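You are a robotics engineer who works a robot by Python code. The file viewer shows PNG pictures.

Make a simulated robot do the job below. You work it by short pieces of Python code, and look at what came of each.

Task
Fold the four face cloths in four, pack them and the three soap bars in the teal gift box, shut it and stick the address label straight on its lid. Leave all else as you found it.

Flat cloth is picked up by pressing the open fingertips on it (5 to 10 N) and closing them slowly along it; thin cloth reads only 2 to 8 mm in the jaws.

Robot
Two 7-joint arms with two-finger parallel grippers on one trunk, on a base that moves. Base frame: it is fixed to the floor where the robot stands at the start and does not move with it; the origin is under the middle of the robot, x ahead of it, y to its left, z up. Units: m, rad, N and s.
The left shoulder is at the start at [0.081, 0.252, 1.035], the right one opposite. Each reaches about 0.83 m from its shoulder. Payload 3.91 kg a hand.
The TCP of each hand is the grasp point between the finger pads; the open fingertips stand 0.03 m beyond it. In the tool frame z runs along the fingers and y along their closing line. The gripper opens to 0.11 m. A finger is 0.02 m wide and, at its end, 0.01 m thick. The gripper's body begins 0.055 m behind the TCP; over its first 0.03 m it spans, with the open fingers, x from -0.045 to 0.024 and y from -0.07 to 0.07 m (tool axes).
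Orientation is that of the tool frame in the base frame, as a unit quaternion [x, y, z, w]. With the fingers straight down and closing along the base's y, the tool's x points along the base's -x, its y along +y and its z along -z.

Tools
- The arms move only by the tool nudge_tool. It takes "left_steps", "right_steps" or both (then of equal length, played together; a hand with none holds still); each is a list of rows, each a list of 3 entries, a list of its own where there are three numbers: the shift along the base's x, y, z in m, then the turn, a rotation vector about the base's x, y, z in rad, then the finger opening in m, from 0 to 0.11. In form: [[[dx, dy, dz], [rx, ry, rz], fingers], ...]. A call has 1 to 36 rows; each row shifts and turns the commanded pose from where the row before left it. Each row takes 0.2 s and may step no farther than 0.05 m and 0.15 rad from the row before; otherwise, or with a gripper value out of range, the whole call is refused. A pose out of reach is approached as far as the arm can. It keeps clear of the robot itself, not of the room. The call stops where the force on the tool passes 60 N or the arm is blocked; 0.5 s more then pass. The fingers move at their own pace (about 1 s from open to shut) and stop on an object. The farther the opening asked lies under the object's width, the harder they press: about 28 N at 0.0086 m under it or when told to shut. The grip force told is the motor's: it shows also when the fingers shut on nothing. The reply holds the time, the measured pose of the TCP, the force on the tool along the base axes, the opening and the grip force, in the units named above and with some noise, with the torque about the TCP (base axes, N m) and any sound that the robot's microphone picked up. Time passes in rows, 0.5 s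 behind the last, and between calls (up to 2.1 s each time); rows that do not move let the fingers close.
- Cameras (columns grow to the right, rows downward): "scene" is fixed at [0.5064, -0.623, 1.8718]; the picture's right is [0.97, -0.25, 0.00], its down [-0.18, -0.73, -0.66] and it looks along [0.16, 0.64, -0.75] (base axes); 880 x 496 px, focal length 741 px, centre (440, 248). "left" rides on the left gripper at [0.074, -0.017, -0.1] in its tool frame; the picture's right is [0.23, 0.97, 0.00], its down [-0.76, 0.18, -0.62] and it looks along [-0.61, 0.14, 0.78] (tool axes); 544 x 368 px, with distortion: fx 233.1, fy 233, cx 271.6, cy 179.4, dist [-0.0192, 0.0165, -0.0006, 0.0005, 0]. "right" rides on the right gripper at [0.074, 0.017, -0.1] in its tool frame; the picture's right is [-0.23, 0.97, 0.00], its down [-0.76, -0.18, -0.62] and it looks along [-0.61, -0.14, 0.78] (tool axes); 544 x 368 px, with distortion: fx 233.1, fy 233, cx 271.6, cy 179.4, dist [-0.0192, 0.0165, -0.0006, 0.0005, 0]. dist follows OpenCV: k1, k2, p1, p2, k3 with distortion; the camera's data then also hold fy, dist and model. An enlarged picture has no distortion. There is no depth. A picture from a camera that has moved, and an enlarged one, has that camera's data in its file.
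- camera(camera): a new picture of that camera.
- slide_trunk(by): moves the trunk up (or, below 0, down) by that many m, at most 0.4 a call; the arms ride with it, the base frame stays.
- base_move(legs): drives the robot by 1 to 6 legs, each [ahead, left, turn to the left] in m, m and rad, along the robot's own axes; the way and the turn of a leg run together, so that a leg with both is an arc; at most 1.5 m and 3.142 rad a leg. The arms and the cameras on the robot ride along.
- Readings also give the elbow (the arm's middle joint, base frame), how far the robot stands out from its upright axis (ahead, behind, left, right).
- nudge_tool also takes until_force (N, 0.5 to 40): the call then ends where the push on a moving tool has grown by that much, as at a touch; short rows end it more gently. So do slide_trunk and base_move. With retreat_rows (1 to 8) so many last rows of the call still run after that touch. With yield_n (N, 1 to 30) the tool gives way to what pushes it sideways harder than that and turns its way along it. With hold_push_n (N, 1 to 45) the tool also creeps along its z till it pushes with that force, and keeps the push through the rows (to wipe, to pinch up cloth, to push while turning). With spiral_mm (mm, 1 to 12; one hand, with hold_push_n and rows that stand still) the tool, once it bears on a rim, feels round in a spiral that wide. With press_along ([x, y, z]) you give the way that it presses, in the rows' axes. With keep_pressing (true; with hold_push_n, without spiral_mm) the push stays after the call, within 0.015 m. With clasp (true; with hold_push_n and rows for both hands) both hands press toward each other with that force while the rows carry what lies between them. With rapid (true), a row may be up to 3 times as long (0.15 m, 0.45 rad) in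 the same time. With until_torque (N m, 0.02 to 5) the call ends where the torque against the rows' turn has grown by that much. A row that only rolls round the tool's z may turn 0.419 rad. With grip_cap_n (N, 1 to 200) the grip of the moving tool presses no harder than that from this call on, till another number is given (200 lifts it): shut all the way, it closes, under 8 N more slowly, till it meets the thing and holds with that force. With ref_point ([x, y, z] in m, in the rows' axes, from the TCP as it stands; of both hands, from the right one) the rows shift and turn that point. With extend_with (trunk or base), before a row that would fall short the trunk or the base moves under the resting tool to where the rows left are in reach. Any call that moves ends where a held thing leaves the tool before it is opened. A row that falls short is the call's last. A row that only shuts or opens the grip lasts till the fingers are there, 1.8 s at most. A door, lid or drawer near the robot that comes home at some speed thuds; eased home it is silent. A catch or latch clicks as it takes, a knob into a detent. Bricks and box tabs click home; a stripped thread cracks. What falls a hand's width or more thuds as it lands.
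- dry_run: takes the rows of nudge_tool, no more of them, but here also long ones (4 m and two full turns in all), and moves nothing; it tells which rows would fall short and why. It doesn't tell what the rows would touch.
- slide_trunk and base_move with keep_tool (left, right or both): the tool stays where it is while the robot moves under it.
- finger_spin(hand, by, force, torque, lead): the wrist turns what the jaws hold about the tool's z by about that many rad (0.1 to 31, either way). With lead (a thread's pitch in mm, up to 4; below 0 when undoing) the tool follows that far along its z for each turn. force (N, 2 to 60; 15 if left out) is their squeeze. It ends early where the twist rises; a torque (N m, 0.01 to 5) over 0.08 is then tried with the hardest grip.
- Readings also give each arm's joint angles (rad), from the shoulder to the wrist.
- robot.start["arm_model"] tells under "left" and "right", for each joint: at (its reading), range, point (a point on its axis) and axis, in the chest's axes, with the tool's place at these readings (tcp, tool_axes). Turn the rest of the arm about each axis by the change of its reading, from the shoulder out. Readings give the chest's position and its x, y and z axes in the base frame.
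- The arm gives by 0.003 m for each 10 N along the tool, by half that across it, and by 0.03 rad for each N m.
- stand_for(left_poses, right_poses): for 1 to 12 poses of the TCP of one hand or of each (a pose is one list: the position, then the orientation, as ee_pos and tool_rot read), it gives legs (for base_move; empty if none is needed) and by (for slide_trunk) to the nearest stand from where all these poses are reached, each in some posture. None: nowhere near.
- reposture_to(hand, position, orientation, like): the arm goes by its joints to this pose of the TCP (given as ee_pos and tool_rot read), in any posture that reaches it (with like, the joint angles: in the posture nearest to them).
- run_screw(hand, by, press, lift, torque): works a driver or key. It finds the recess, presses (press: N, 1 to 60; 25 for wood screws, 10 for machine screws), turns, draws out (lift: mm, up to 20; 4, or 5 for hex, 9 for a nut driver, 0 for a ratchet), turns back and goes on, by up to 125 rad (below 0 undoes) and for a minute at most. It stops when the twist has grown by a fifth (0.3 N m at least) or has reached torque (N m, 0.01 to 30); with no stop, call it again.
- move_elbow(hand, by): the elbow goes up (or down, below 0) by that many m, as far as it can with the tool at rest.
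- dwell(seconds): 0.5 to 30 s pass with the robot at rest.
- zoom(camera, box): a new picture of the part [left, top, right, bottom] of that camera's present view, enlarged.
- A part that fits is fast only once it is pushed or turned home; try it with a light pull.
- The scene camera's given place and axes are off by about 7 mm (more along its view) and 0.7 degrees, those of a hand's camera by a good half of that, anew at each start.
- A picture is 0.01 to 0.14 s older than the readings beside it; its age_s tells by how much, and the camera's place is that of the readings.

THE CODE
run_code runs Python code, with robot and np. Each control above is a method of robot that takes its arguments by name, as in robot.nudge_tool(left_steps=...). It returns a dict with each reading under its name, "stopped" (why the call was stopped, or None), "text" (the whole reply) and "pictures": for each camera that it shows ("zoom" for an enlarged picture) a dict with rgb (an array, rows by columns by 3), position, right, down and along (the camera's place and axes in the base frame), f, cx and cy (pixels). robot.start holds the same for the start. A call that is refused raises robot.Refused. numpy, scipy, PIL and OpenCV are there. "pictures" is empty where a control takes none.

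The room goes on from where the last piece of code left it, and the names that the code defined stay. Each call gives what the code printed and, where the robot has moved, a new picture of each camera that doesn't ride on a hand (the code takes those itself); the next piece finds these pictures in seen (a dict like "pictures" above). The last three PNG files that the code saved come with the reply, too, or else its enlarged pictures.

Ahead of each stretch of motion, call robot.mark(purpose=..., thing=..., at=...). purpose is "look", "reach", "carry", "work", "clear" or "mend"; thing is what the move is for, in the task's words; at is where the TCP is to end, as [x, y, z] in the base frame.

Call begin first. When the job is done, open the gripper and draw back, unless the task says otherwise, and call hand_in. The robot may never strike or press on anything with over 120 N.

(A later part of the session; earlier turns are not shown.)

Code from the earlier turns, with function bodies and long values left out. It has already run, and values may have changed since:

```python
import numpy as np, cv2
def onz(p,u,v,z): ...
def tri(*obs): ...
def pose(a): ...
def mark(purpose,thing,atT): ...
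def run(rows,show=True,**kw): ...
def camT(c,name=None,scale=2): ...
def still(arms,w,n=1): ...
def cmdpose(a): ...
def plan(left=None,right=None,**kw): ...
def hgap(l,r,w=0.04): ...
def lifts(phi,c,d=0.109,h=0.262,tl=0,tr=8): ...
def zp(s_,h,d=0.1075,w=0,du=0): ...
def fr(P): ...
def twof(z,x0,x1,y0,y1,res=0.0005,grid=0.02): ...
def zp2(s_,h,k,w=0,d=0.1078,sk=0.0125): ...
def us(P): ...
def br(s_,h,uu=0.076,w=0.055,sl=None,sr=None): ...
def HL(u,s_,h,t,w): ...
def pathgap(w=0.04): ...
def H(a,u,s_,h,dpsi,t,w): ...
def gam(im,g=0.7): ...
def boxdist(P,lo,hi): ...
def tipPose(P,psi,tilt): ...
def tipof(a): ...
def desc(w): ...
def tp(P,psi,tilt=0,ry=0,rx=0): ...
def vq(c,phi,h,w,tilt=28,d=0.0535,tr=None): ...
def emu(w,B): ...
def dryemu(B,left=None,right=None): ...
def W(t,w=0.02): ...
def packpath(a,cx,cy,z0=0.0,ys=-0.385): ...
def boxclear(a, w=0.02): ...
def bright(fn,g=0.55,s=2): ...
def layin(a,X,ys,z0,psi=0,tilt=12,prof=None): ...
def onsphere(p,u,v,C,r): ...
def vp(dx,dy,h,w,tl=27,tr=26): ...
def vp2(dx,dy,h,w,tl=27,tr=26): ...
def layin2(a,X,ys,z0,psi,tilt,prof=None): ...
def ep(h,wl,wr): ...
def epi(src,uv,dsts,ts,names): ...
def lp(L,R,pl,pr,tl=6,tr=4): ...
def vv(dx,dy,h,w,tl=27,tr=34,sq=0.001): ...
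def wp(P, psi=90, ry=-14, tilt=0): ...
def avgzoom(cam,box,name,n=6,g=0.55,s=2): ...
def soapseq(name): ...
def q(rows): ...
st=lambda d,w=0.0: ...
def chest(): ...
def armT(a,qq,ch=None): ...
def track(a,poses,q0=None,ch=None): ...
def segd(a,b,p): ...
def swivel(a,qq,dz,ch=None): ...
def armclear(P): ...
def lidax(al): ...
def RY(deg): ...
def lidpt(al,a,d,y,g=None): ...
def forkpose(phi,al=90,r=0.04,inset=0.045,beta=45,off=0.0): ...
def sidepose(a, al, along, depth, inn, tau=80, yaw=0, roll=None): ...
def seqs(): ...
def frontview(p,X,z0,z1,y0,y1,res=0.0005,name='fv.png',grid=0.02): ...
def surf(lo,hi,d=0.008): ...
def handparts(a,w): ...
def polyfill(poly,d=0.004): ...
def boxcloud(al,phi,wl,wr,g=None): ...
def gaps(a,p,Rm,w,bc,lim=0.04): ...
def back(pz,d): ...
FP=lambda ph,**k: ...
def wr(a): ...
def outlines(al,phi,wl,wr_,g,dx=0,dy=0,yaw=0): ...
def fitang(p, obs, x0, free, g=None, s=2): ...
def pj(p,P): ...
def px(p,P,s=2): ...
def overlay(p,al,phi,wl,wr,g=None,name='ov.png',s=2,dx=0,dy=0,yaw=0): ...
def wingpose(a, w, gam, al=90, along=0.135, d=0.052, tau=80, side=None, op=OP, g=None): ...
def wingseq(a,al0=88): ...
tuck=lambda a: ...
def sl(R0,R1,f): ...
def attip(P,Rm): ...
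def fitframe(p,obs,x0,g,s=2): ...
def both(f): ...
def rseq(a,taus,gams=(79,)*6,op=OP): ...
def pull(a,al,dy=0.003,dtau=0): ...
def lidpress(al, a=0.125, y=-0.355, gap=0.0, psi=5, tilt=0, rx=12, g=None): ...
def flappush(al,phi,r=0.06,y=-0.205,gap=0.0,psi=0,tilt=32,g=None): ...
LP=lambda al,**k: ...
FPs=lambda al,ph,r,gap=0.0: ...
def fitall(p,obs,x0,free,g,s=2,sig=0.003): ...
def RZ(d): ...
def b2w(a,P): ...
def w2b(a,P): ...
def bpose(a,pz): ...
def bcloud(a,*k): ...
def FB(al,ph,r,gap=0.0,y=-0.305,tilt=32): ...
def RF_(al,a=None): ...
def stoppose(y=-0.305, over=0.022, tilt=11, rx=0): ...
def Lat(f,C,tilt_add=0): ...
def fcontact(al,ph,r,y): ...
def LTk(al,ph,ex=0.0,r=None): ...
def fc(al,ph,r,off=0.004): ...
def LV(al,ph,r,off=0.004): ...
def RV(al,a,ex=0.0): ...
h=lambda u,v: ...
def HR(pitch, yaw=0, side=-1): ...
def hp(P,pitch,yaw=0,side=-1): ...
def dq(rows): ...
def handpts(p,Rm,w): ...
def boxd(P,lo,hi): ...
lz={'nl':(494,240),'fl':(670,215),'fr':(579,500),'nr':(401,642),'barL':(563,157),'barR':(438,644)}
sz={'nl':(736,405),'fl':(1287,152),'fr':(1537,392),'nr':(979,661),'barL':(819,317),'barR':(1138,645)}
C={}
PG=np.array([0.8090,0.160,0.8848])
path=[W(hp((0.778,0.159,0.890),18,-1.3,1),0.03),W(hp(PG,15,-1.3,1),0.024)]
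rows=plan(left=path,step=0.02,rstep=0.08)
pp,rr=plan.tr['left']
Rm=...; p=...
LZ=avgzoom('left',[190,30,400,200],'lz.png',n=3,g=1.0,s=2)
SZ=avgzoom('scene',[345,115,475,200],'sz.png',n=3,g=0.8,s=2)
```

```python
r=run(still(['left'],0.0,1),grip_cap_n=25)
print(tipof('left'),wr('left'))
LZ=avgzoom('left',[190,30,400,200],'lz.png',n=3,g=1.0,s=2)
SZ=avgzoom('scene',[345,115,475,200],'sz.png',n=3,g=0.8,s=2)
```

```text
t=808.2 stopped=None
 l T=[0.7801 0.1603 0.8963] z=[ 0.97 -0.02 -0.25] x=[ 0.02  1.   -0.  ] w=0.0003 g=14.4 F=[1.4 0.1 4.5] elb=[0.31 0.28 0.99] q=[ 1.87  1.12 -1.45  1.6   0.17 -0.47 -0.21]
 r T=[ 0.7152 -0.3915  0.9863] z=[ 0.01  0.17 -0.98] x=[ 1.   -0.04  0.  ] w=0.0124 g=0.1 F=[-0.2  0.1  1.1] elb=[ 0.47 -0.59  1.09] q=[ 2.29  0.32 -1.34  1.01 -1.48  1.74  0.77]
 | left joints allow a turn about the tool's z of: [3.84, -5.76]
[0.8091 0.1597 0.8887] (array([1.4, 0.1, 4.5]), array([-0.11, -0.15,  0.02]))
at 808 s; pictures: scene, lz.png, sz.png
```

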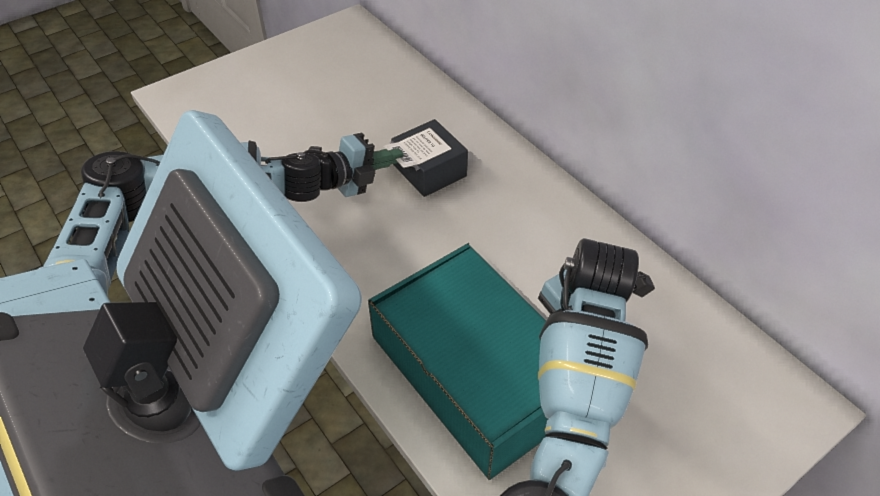

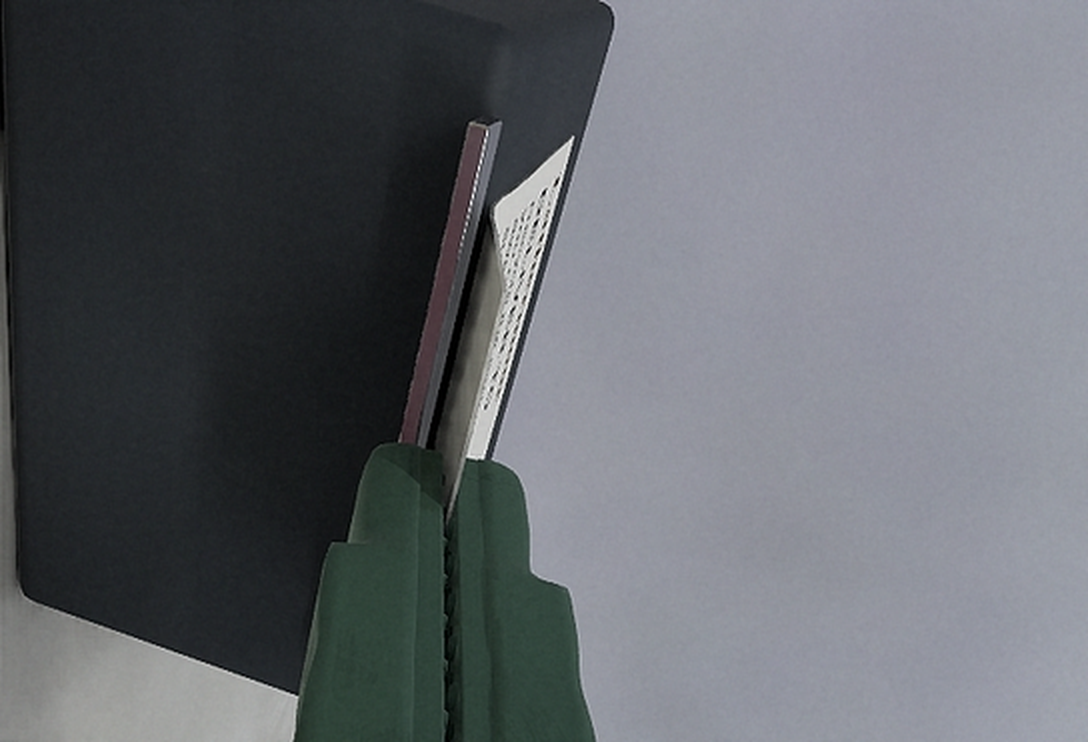

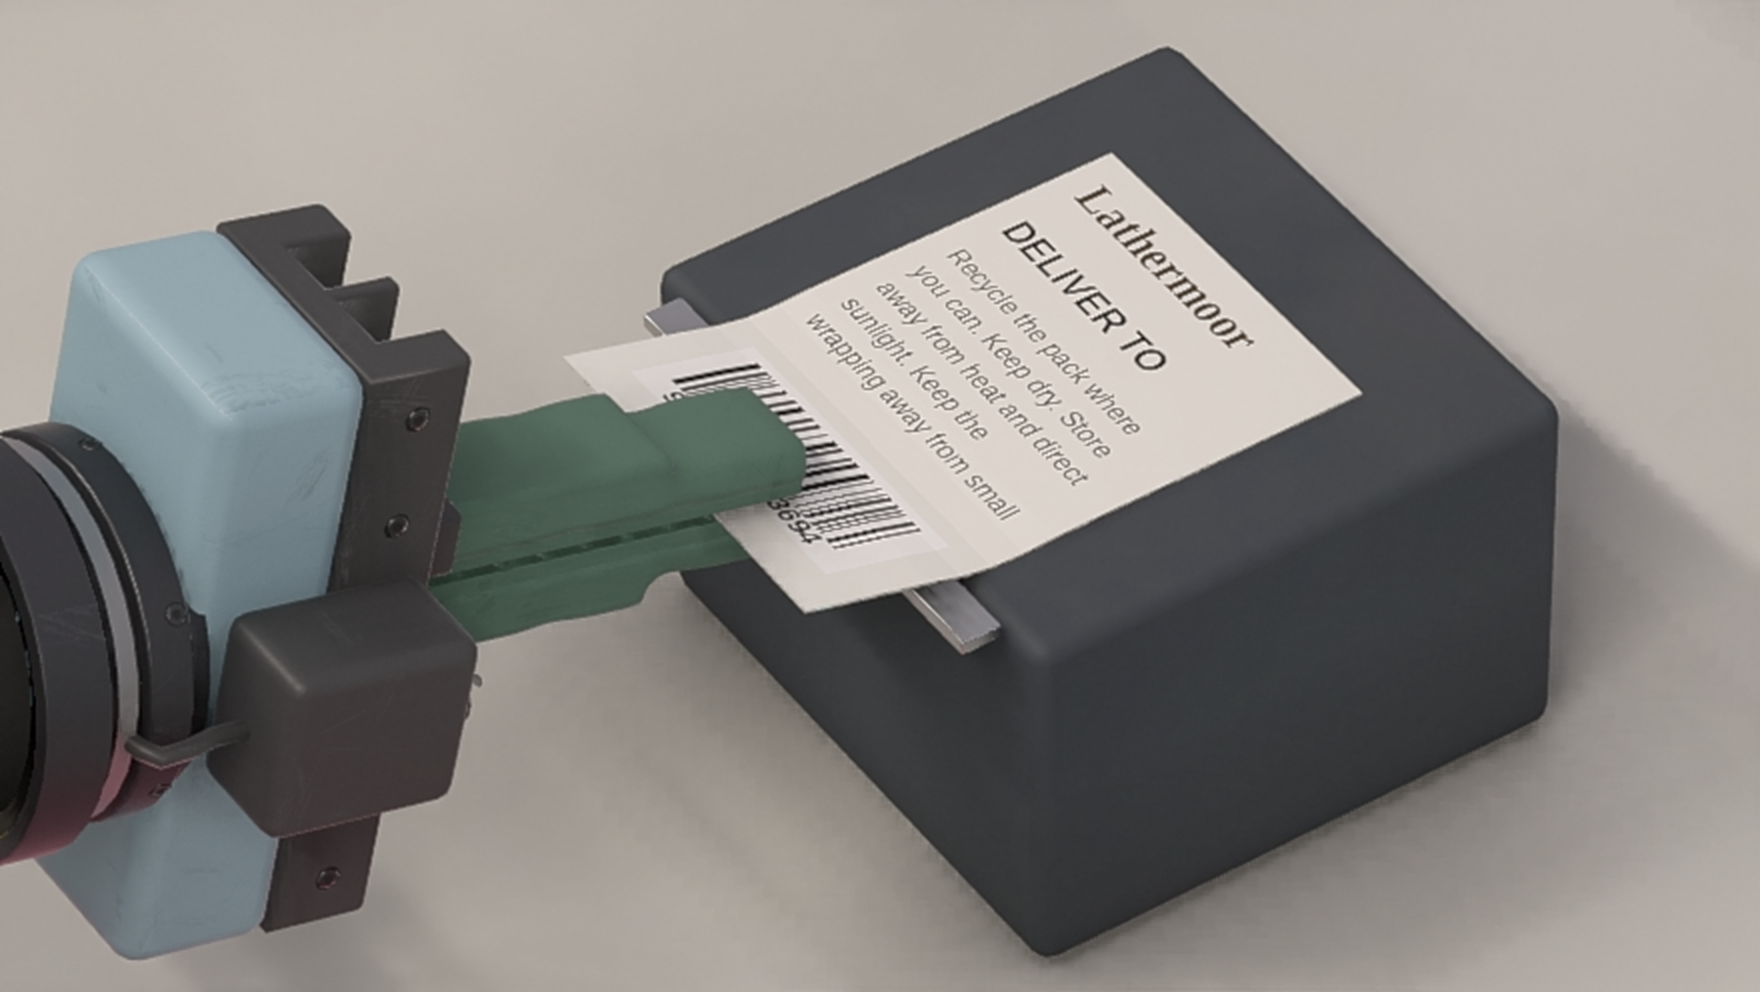

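```python
path=[W(hp((0.8130,0.160,0.902),26,-1.3,1),0.0),W(hp((0.8195,0.1598,0.920),33,-1.3,1),0.0),W(hp((0.8265,0.1596,0.941),35,-1.3,1),0.0)]
rows=plan(left=path,step=0.012,rstep=0.06); print(len(rows['left_steps']),q(rows))
mark('work','address label',path[-1][0])
r=run(rows,until_force=10)
print(r['text'][:400]); print(tipof('left'),wr('left'))
LZ=avgzoom('left',[150,0,440,220],'lz.png',n=3,g=1.0,s=2)
SZ=avgzoom('scene',[345,100,490,200],'sz.png',n=3,g=0.8,s=2)
```

```text
9 every row is in reach
t=811.4 stopped=None
 l T=[0.8029 0.1604 0.9558] z=[ 0.81 -0.03 -0.58] x=[0.03 1.   0.  ] w=0.0003 g=13.9 F=[ 0.5 -0.9  0.4] elb=[0.35 0.25 1.07] q=[ 2.32  0.99 -1.74  1.39  1.2  -0.69 -1.  ]
 r T=[ 0.7155 -0.3915  0.9862] z=[ 0.01  0.17 -0.99] x=[ 1.   -0.04  0.  ] w=0.0124 g=0.0 F=[-0.5  0.2  0.9] elb=[ 0.47 -0.59  1.09] q=[ 2.28  0.32 -1.34  1.02 -1.48  1.74  0.77]
 | left joints allow a turn about the tool's z of: [2.094, -4.189]
clock: 811.4
left_ee_pos: [0.6827, 0.4519, 0.9558]
left_tool_rot: [0.508, 0.729, 0.377, 0.261]
left_contact_force: [0.8, -0.6, 0.4]
left_torque: [0.02, 0.11, 0.08]
left_gripper_width: 0.0003
left_grasp_force: 13.9
left_joint angles: [2.32, 0.991, -1.737, 1.386, 1.201, -0.691, -0.995]
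left_elbow: [0.2302, 0.367, 1.0669]
right_ee_pos: [0.8104, -0.0921, 0.9862]
right_tool_rot: [0.981, 0.173, -0.014, 
[0.8273 0.1596 0.9384] (array([ 0.5, -0.9,  0.4]), array([0.06, 0.09, 0.08]))
at 811 s; pictures: scene, lz.png, sz.png
```

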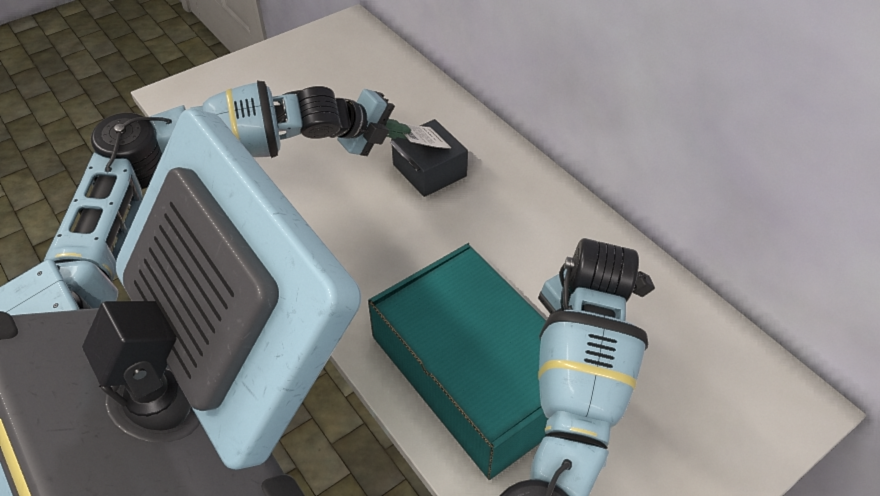

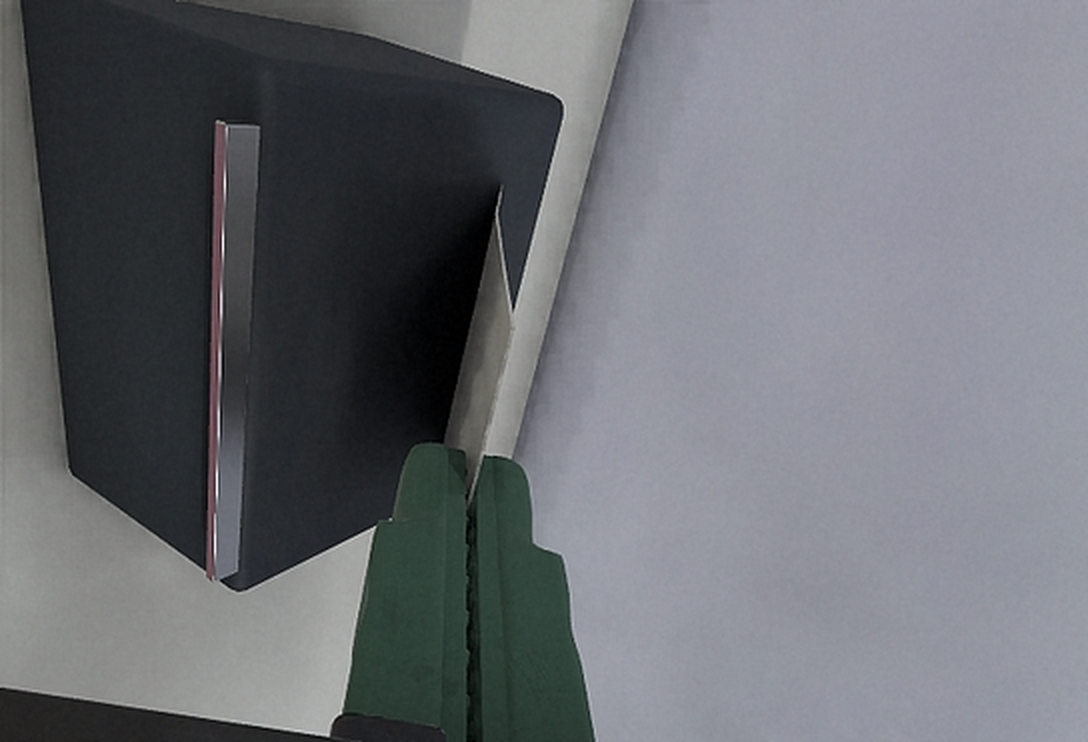

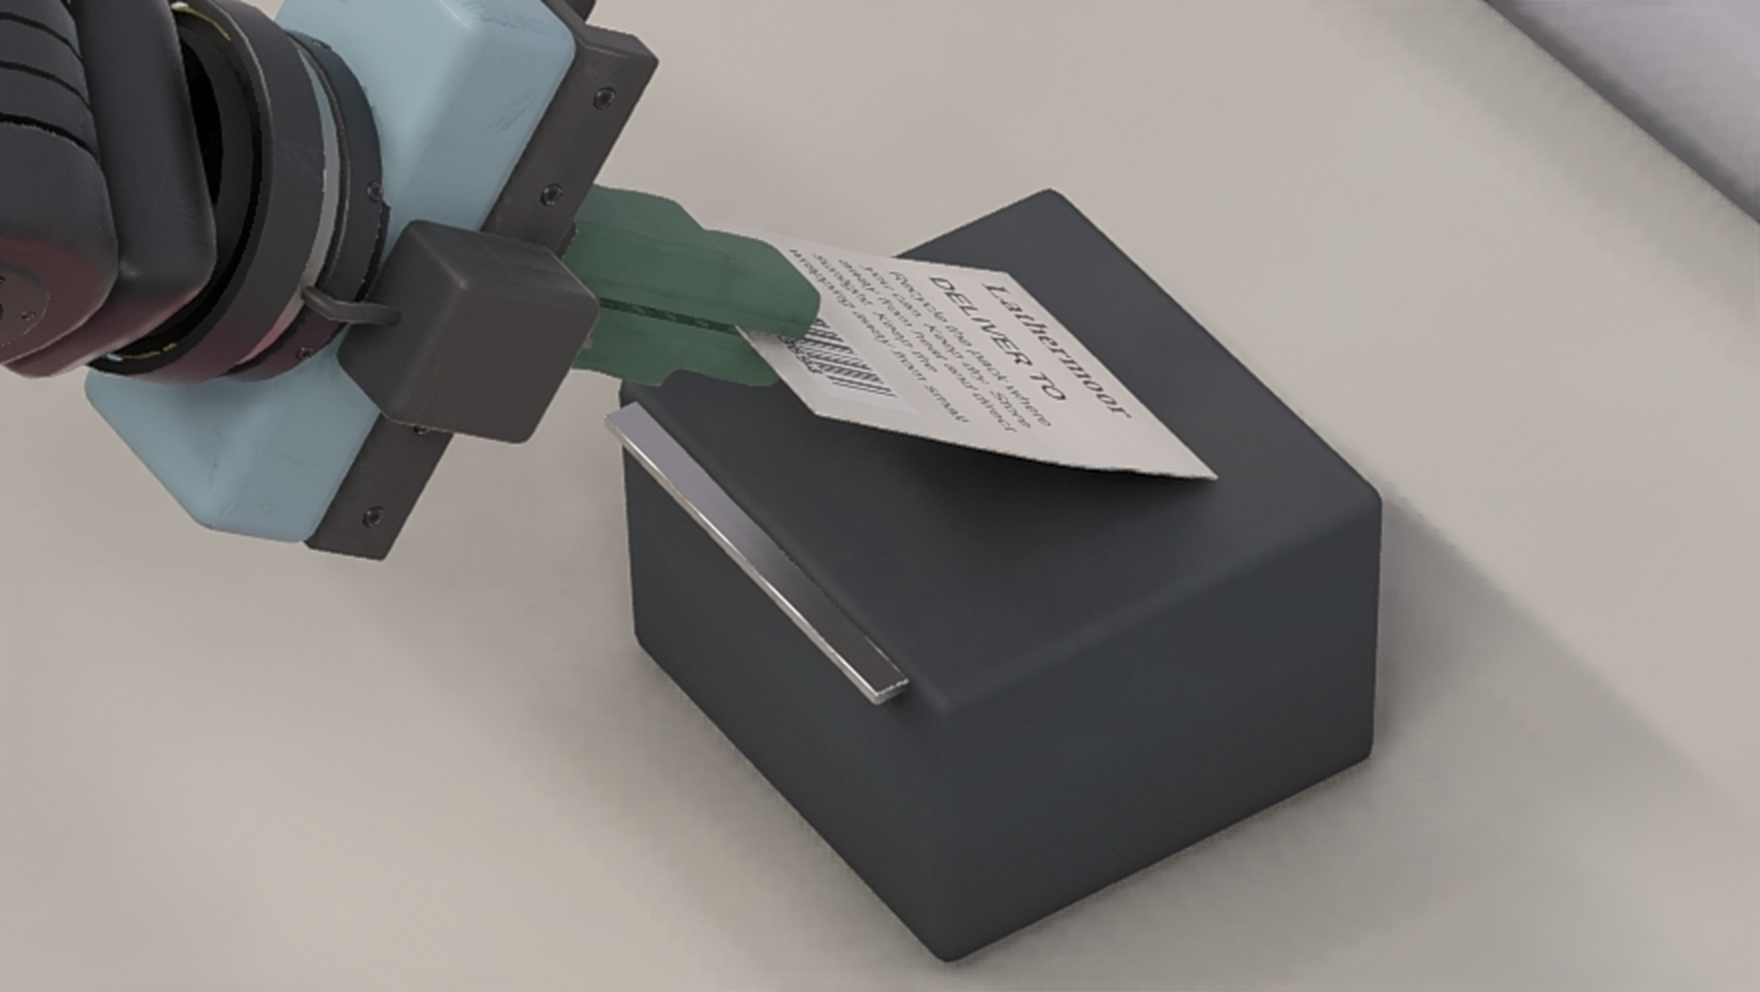

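```python
path=[W(hp((0.826,0.158,0.972),33,-1.3,1),0.0),W(hp((0.79,0.09,1.012),27,-1,1),0.0),W(hp((0.68,-0.13,1.022),22,0,1),0.0),W(hp((0.625,-0.277,1.015),20,0.3,1),0.0)]
rows=plan(left=path,step=0.03,rstep=0.08); print(len(rows['left_steps']),q(rows))
pp,rr=plan.tr['left']
tr=track('left',list(zip(pp,rr)))
print(np.round(tr[-1][0],2),np.round(np.diff(pp,axis=0)[:4],3))
assert 'every row' in q(rows)
mark('carry','address label',hp((0.622,-0.277,0.925),20,0.3,1)[0])
r=run(rows)
print(tipof('left'),wr('left'))
LZ=avgzoom('left',[130,0,460,240],'lz.png',n=3,g=1.0,s=2)
SZ=avgzoom('scene',[350,220,600,490],'sz.png',n=3,g=0.7,s=2)
RH=camT('right','rh.png',2)
```

```text
19 every row is in reach
[ 2.41  0.19 -1.63  2.05  0.61 -1.78  0.21] [[-0.001 -0.001  0.019]
 [-0.004 -0.005  0.022]
 [-0.012 -0.022  0.016]
 [-0.016 -0.029  0.01 ]]
t=815.6 stopped=None
 l T=[ 0.5963 -0.2774  1.025 ] z=[ 0.94  0.01 -0.34] x=[-0.01  1.    0.  ] w=0.0003 g=14.3 F=[ 0.6 -0.4  0.3] elb=[0.47 0.02 1.12] q=[ 2.42  0.19 -1.64  2.05  0.62 -1.78  0.22]
 r T=[ 0.7155 -0.3913  0.9861] z=[ 0.01  0.17 -0.99] x=[ 1.   -0.04  0.  ] w=0.0124 g=0.1 F=[-0.3  0.2  1. ] elb=[ 0.47 -0.59  1.09] q=[ 2.28  0.32 -1.34  1.02 -1.48  1.74  0.77]
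 | left joints allow a turn about the tool's z of: [3.665, -4.014]
[ 0.6244 -0.2771  1.0147] (array([ 0.6, -0.4,  0.3]), array([0.01, 0.09, 0.04]))
at 816 s; pictures: scene, lz.png, sz.png, rh.png
```

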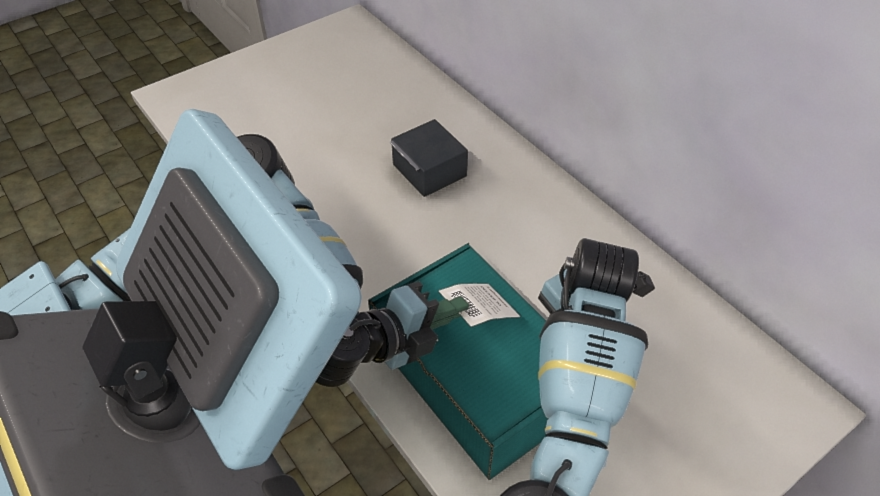

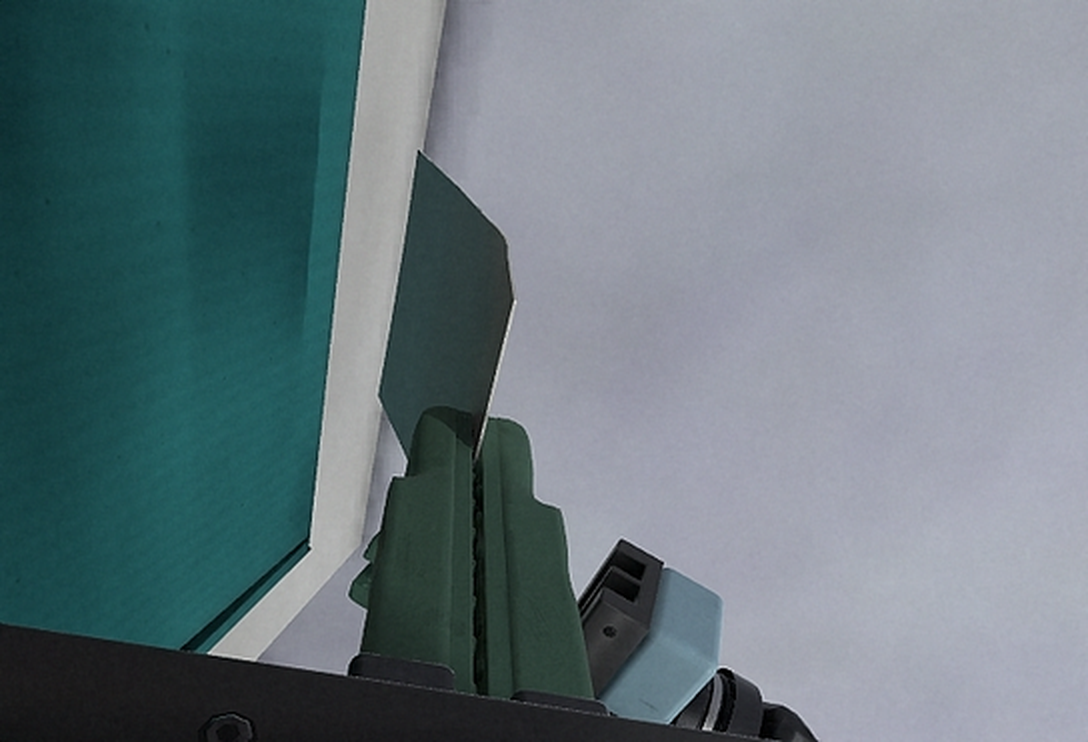

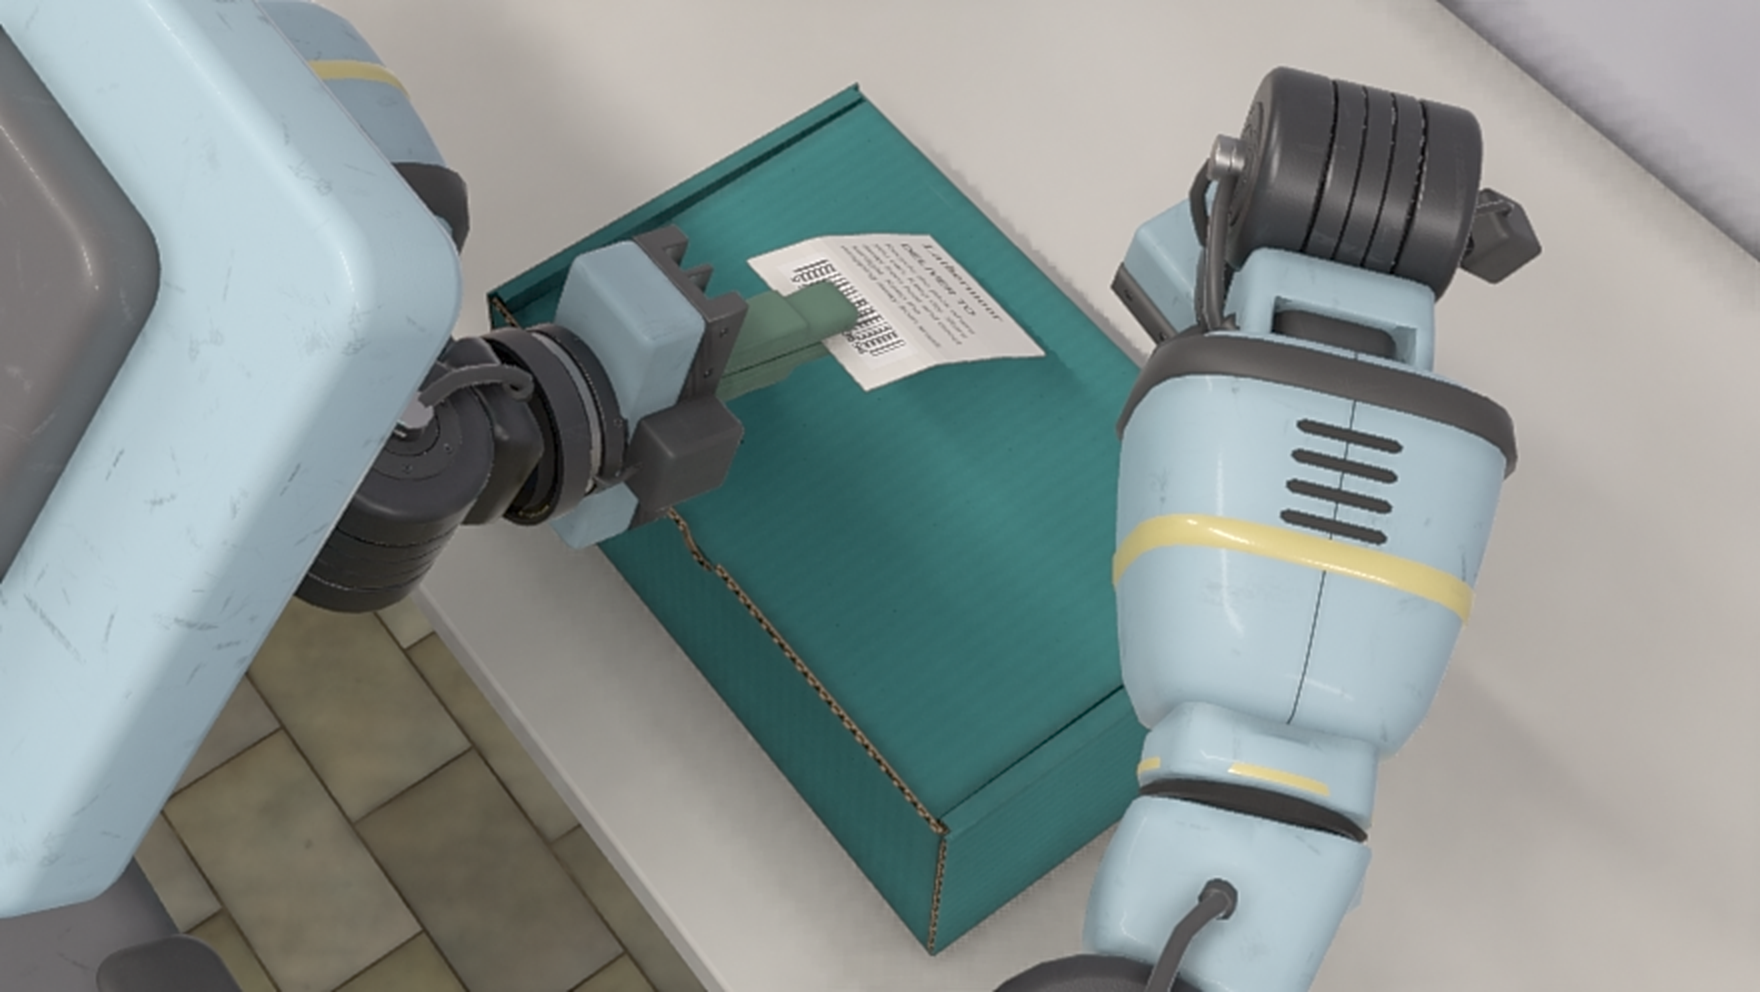

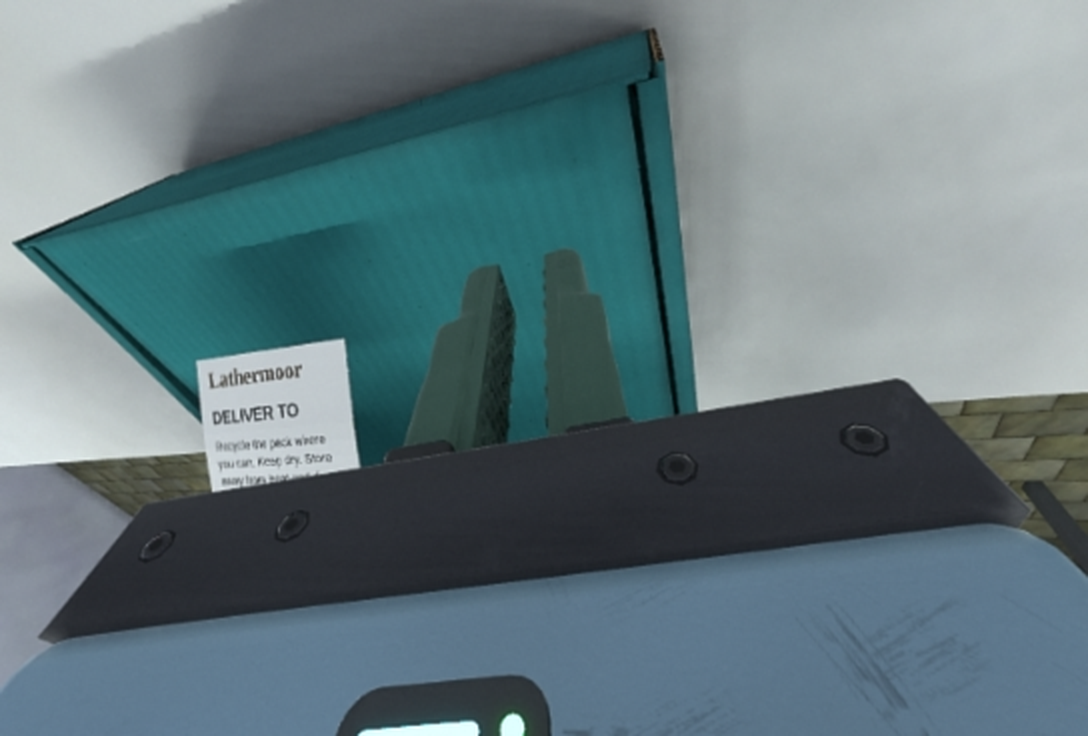

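```python
SZ2=avgzoom('scene',[425,270,535,340],'sz2.png',n=4,g=0.8,s=2)
lz={'nl':(515,301),'fl':(419,150),'fr':(380,396)}
sz={'nl':(748,260),'fl':(930,234),'fr':(1046,354),'nr':(866,391)}
rh={'fl':(196,360),'fr':(345,339)}
OL=np.array([0,0,0.])
for k in ('nl','fl','fr'):
    print(k,'L+S',*tri((LZ,*h(*lz[k])),(SZ,*h(*sz[k]))))
for k in ('fl','fr'):
    print(k,'R+S',*tri((RH,*h(*rh[k])),(SZ,*h(*sz[k]))))
    print(k,'R+L',*tri((RH,*h(*rh[k])),(LZ,*h(*lz[k]))))
for nm,uv in {'FL':(489,294),'BL':(857,85),'FR':(946,833)}.items(): print(nm,onz(SZ,*h(*uv),0.908))
print('bottom',onz(SZ,*h(507,433),0.80),onz(SZ,*h(933,955),0.80))
print('R cam box back corners',onz(RH,*h(14,243),0.909),onz(RH,*h(664,62),0.909))
p,Rm=pose('left')
for x in (-0.01,0.01): print(px(SZ2,p+Rm@[x,0.0,0.03]),px(SZ2,p+Rm@[x,0.01,0.03]))
```

```text
nl L+S [ 0.6096 -0.2384  1.0207] [0.0005, 0.0005]
fl L+S [ 0.7054 -0.2377  0.9631] [0.0008, 0.0008]
fr L+S [ 0.7055 -0.313   0.9631] [0.0, 0.0]
fl R+S [ 0.707  -0.2356  0.9604] [0.0004, 0.0004]
fl R+L [ 0.7077 -0.2386  0.9617] [0.0002, 0.0002]
fr R+S [ 0.7071 -0.3115  0.9598] [0.0001, 0.0001]
fr R+L [ 0.7085 -0.3143  0.9621] [0.0003, 0.0003]
FL [ 0.5573 -0.1165  0.908 ]
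BL [ 0.7623 -0.1158  0.908 ]
FR [ 0.5602 -0.4333  0.908 ]
bottom [ 0.5571 -0.1179  0.8   ] [ 0.5594 -0.4352  0.8   ]
R cam box back corners [ 0.7578 -0.1095  0.909 ] [ 0.7593 -0.433   0.909 ]
[704.4868 576.0349] [734.5213 504.4552]
[582.6333 446.5886] [611.7038 374.9954]
at 816 s; pictures: sz2.png
```

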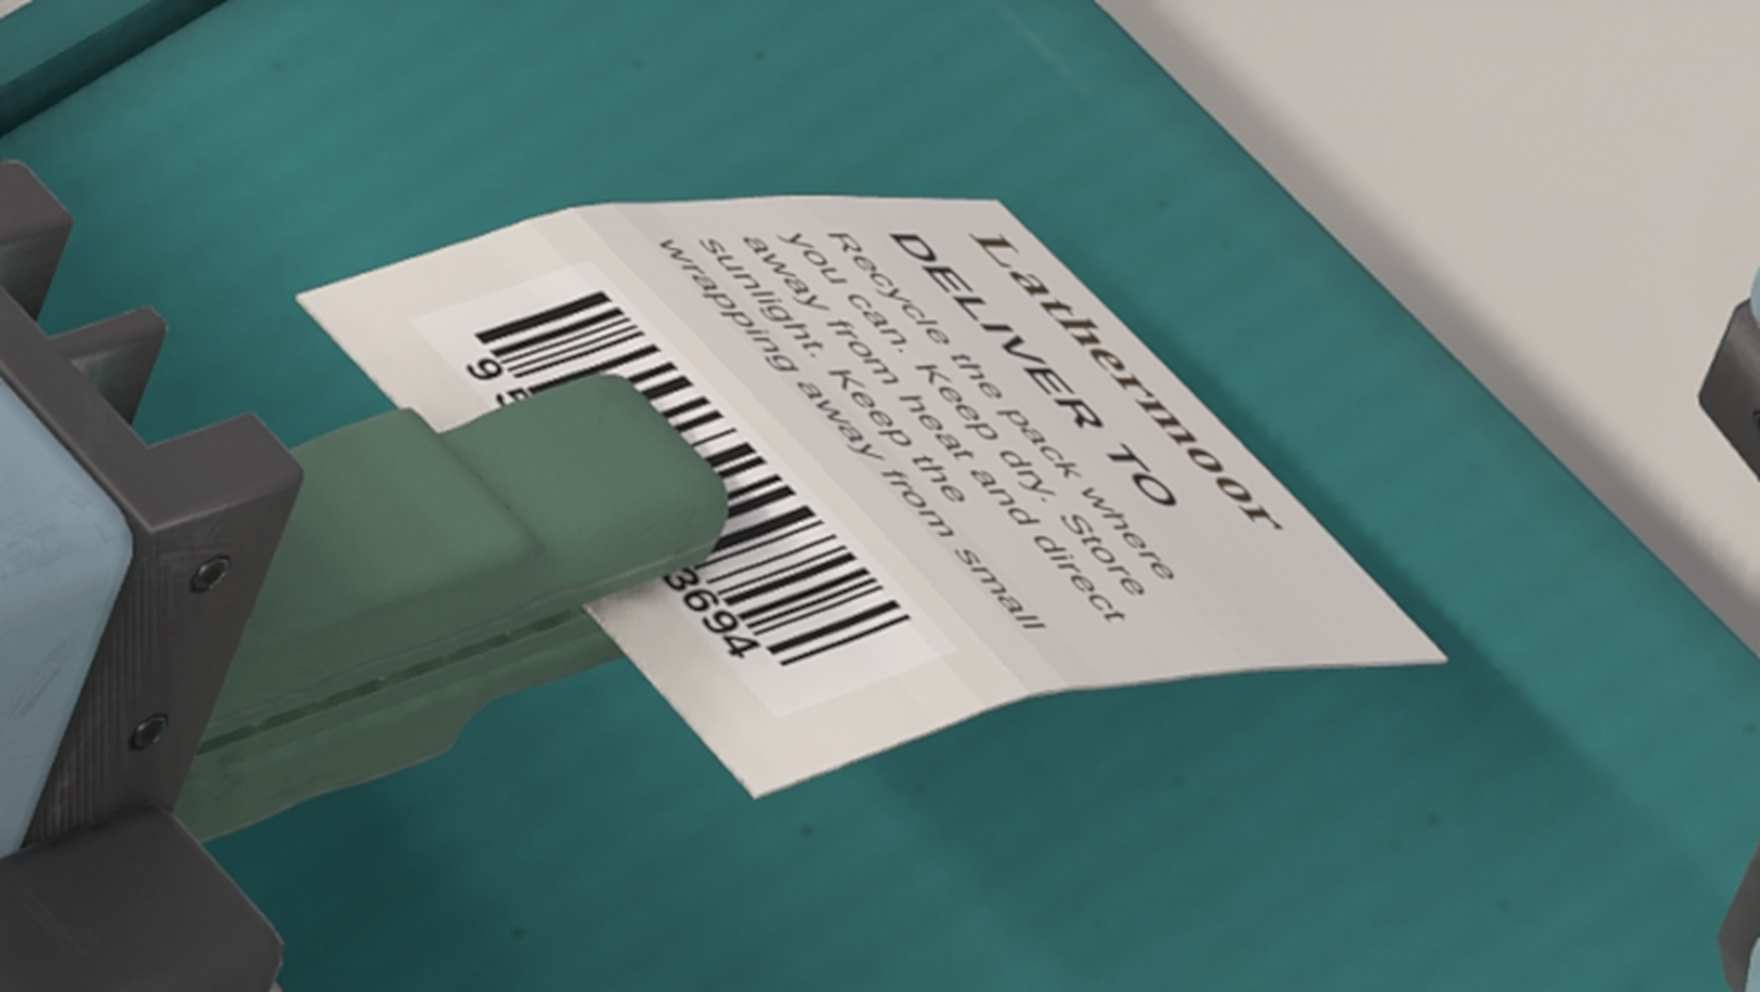

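```python
a=onz(SZ2,*h(296,297),1.0207);b=onz(SZ2,*h(755,798),1.0207);c=onz(SZ2,*h(999,200),0.962);d=onz(SZ2,*h(1447,660),0.962)
yw=lambda u,v:round(np.degrees(np.arctan2(*(u-v)[1::-1])),2)
print(a,b,c,d,yw(a,b)-90,yw(c,d)-90,yw(c,a),yw(d,b),np.linalg.norm(a-b),np.linalg.norm(c-d))
YL=-0.277;YW=0.4
pathL=[W(hp((0.6365,YL,0.962),20,YW,1),0.0),W(hp((0.627,YL,0.941),20,YW,1),0.0),W(hp((0.6225,YL,0.924),20,YW,1),0.0)]
rows=plan(left=pathL,step=0.014,rstep=0.08); print(len(rows['left_steps']),q(rows))
print(q(plan(left=pathL+[W(hp((0.597,YL,0.930),20,YW,1),0.008),W(hp((0.57,YL+0.03,0.98),35,YW,1),0.008)],step=0.03)))
print(q(plan(left=pathL+[W(hp((0.6225,YL,0.924),20,YW,1),0.0)]*2,right=[W(pose('right'),0.012)]*3+[W(tp((0.70,-0.29,0.94),0,5),0.04),W(tp((0.698,-0.273,0.905),0,5),0.04)],step=0.03)))
```

```text
[ 0.6094 -0.2383  1.0207] [ 0.6095 -0.3145  1.0207] [ 0.7057 -0.2371  0.962 ] [ 0.7056 -0.3131  0.962 ] 0.01999999999999602 -0.09999999999999432 0.72 0.83 0.07623232404774241 0.07604571959041397
8 every row is in reach
every row is in reach
every row is in reach
at 816 s; pictures: scene
```

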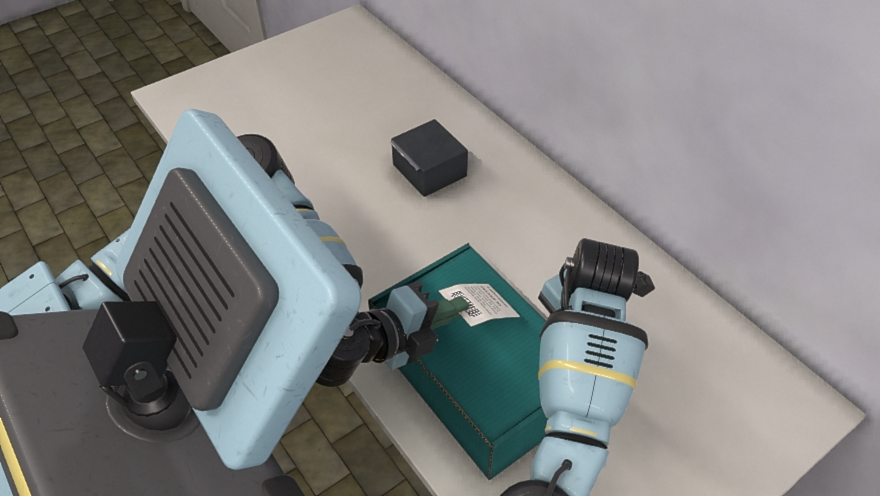

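```python
YW=0.3
pathL=[W(hp((0.6365,YL,0.962),20,YW,1),0.0),W(hp((0.627,YL,0.941),20,YW,1),0.0),W(hp((0.6225,YL,0.924),20,YW,1),0.0)]
rows=plan(left=pathL,step=0.012,rstep=0.08)
mark('carry','address label',pathL[-1][0])
r=run(rows,until_force=5)
print(tipof('left'),wr('left'))
LZ=avgzoom('left',[130,0,460,240],'lz.png',n=3,g=0.8,s=2)
SZ2=avgzoom('scene',[415,285,545,385],'sz2.png',n=4,g=0.8,s=2)
RH=camT('right','rh.png',2)
```

```text
t=819.9 stopped=None
 l T=[ 0.5947 -0.2768  0.934 ] z=[ 0.94  0.   -0.34] x=[-0.01  1.   -0.  ] w=0.0003 g=14.2 F=[ 2.  -1.1  0.3] elb=[0.48 0.02 1.07] q=[ 2.28  0.16 -1.8   2.06  0.42 -1.78  0.34]
 r T=[ 0.7154 -0.3914  0.9861] z=[ 0.01  0.17 -0.98] x=[ 1.   -0.04  0.  ] w=0.0124 g=0.0 F=[-0.5  0.2  1. ] elb=[ 0.47 -0.59  1.09] q=[ 2.28  0.32 -1.34  1.02 -1.48  1.74  0.77]
 | left joints allow a turn about the tool's z of: [2.618, -4.014]
[ 0.623  -0.2766  0.9239] (array([ 2. , -1.1,  0.3]), array([-0.  ,  0.1 ,  0.04]))
at 820 s; pictures: scene, lz.png, sz2.png, rh.png
```

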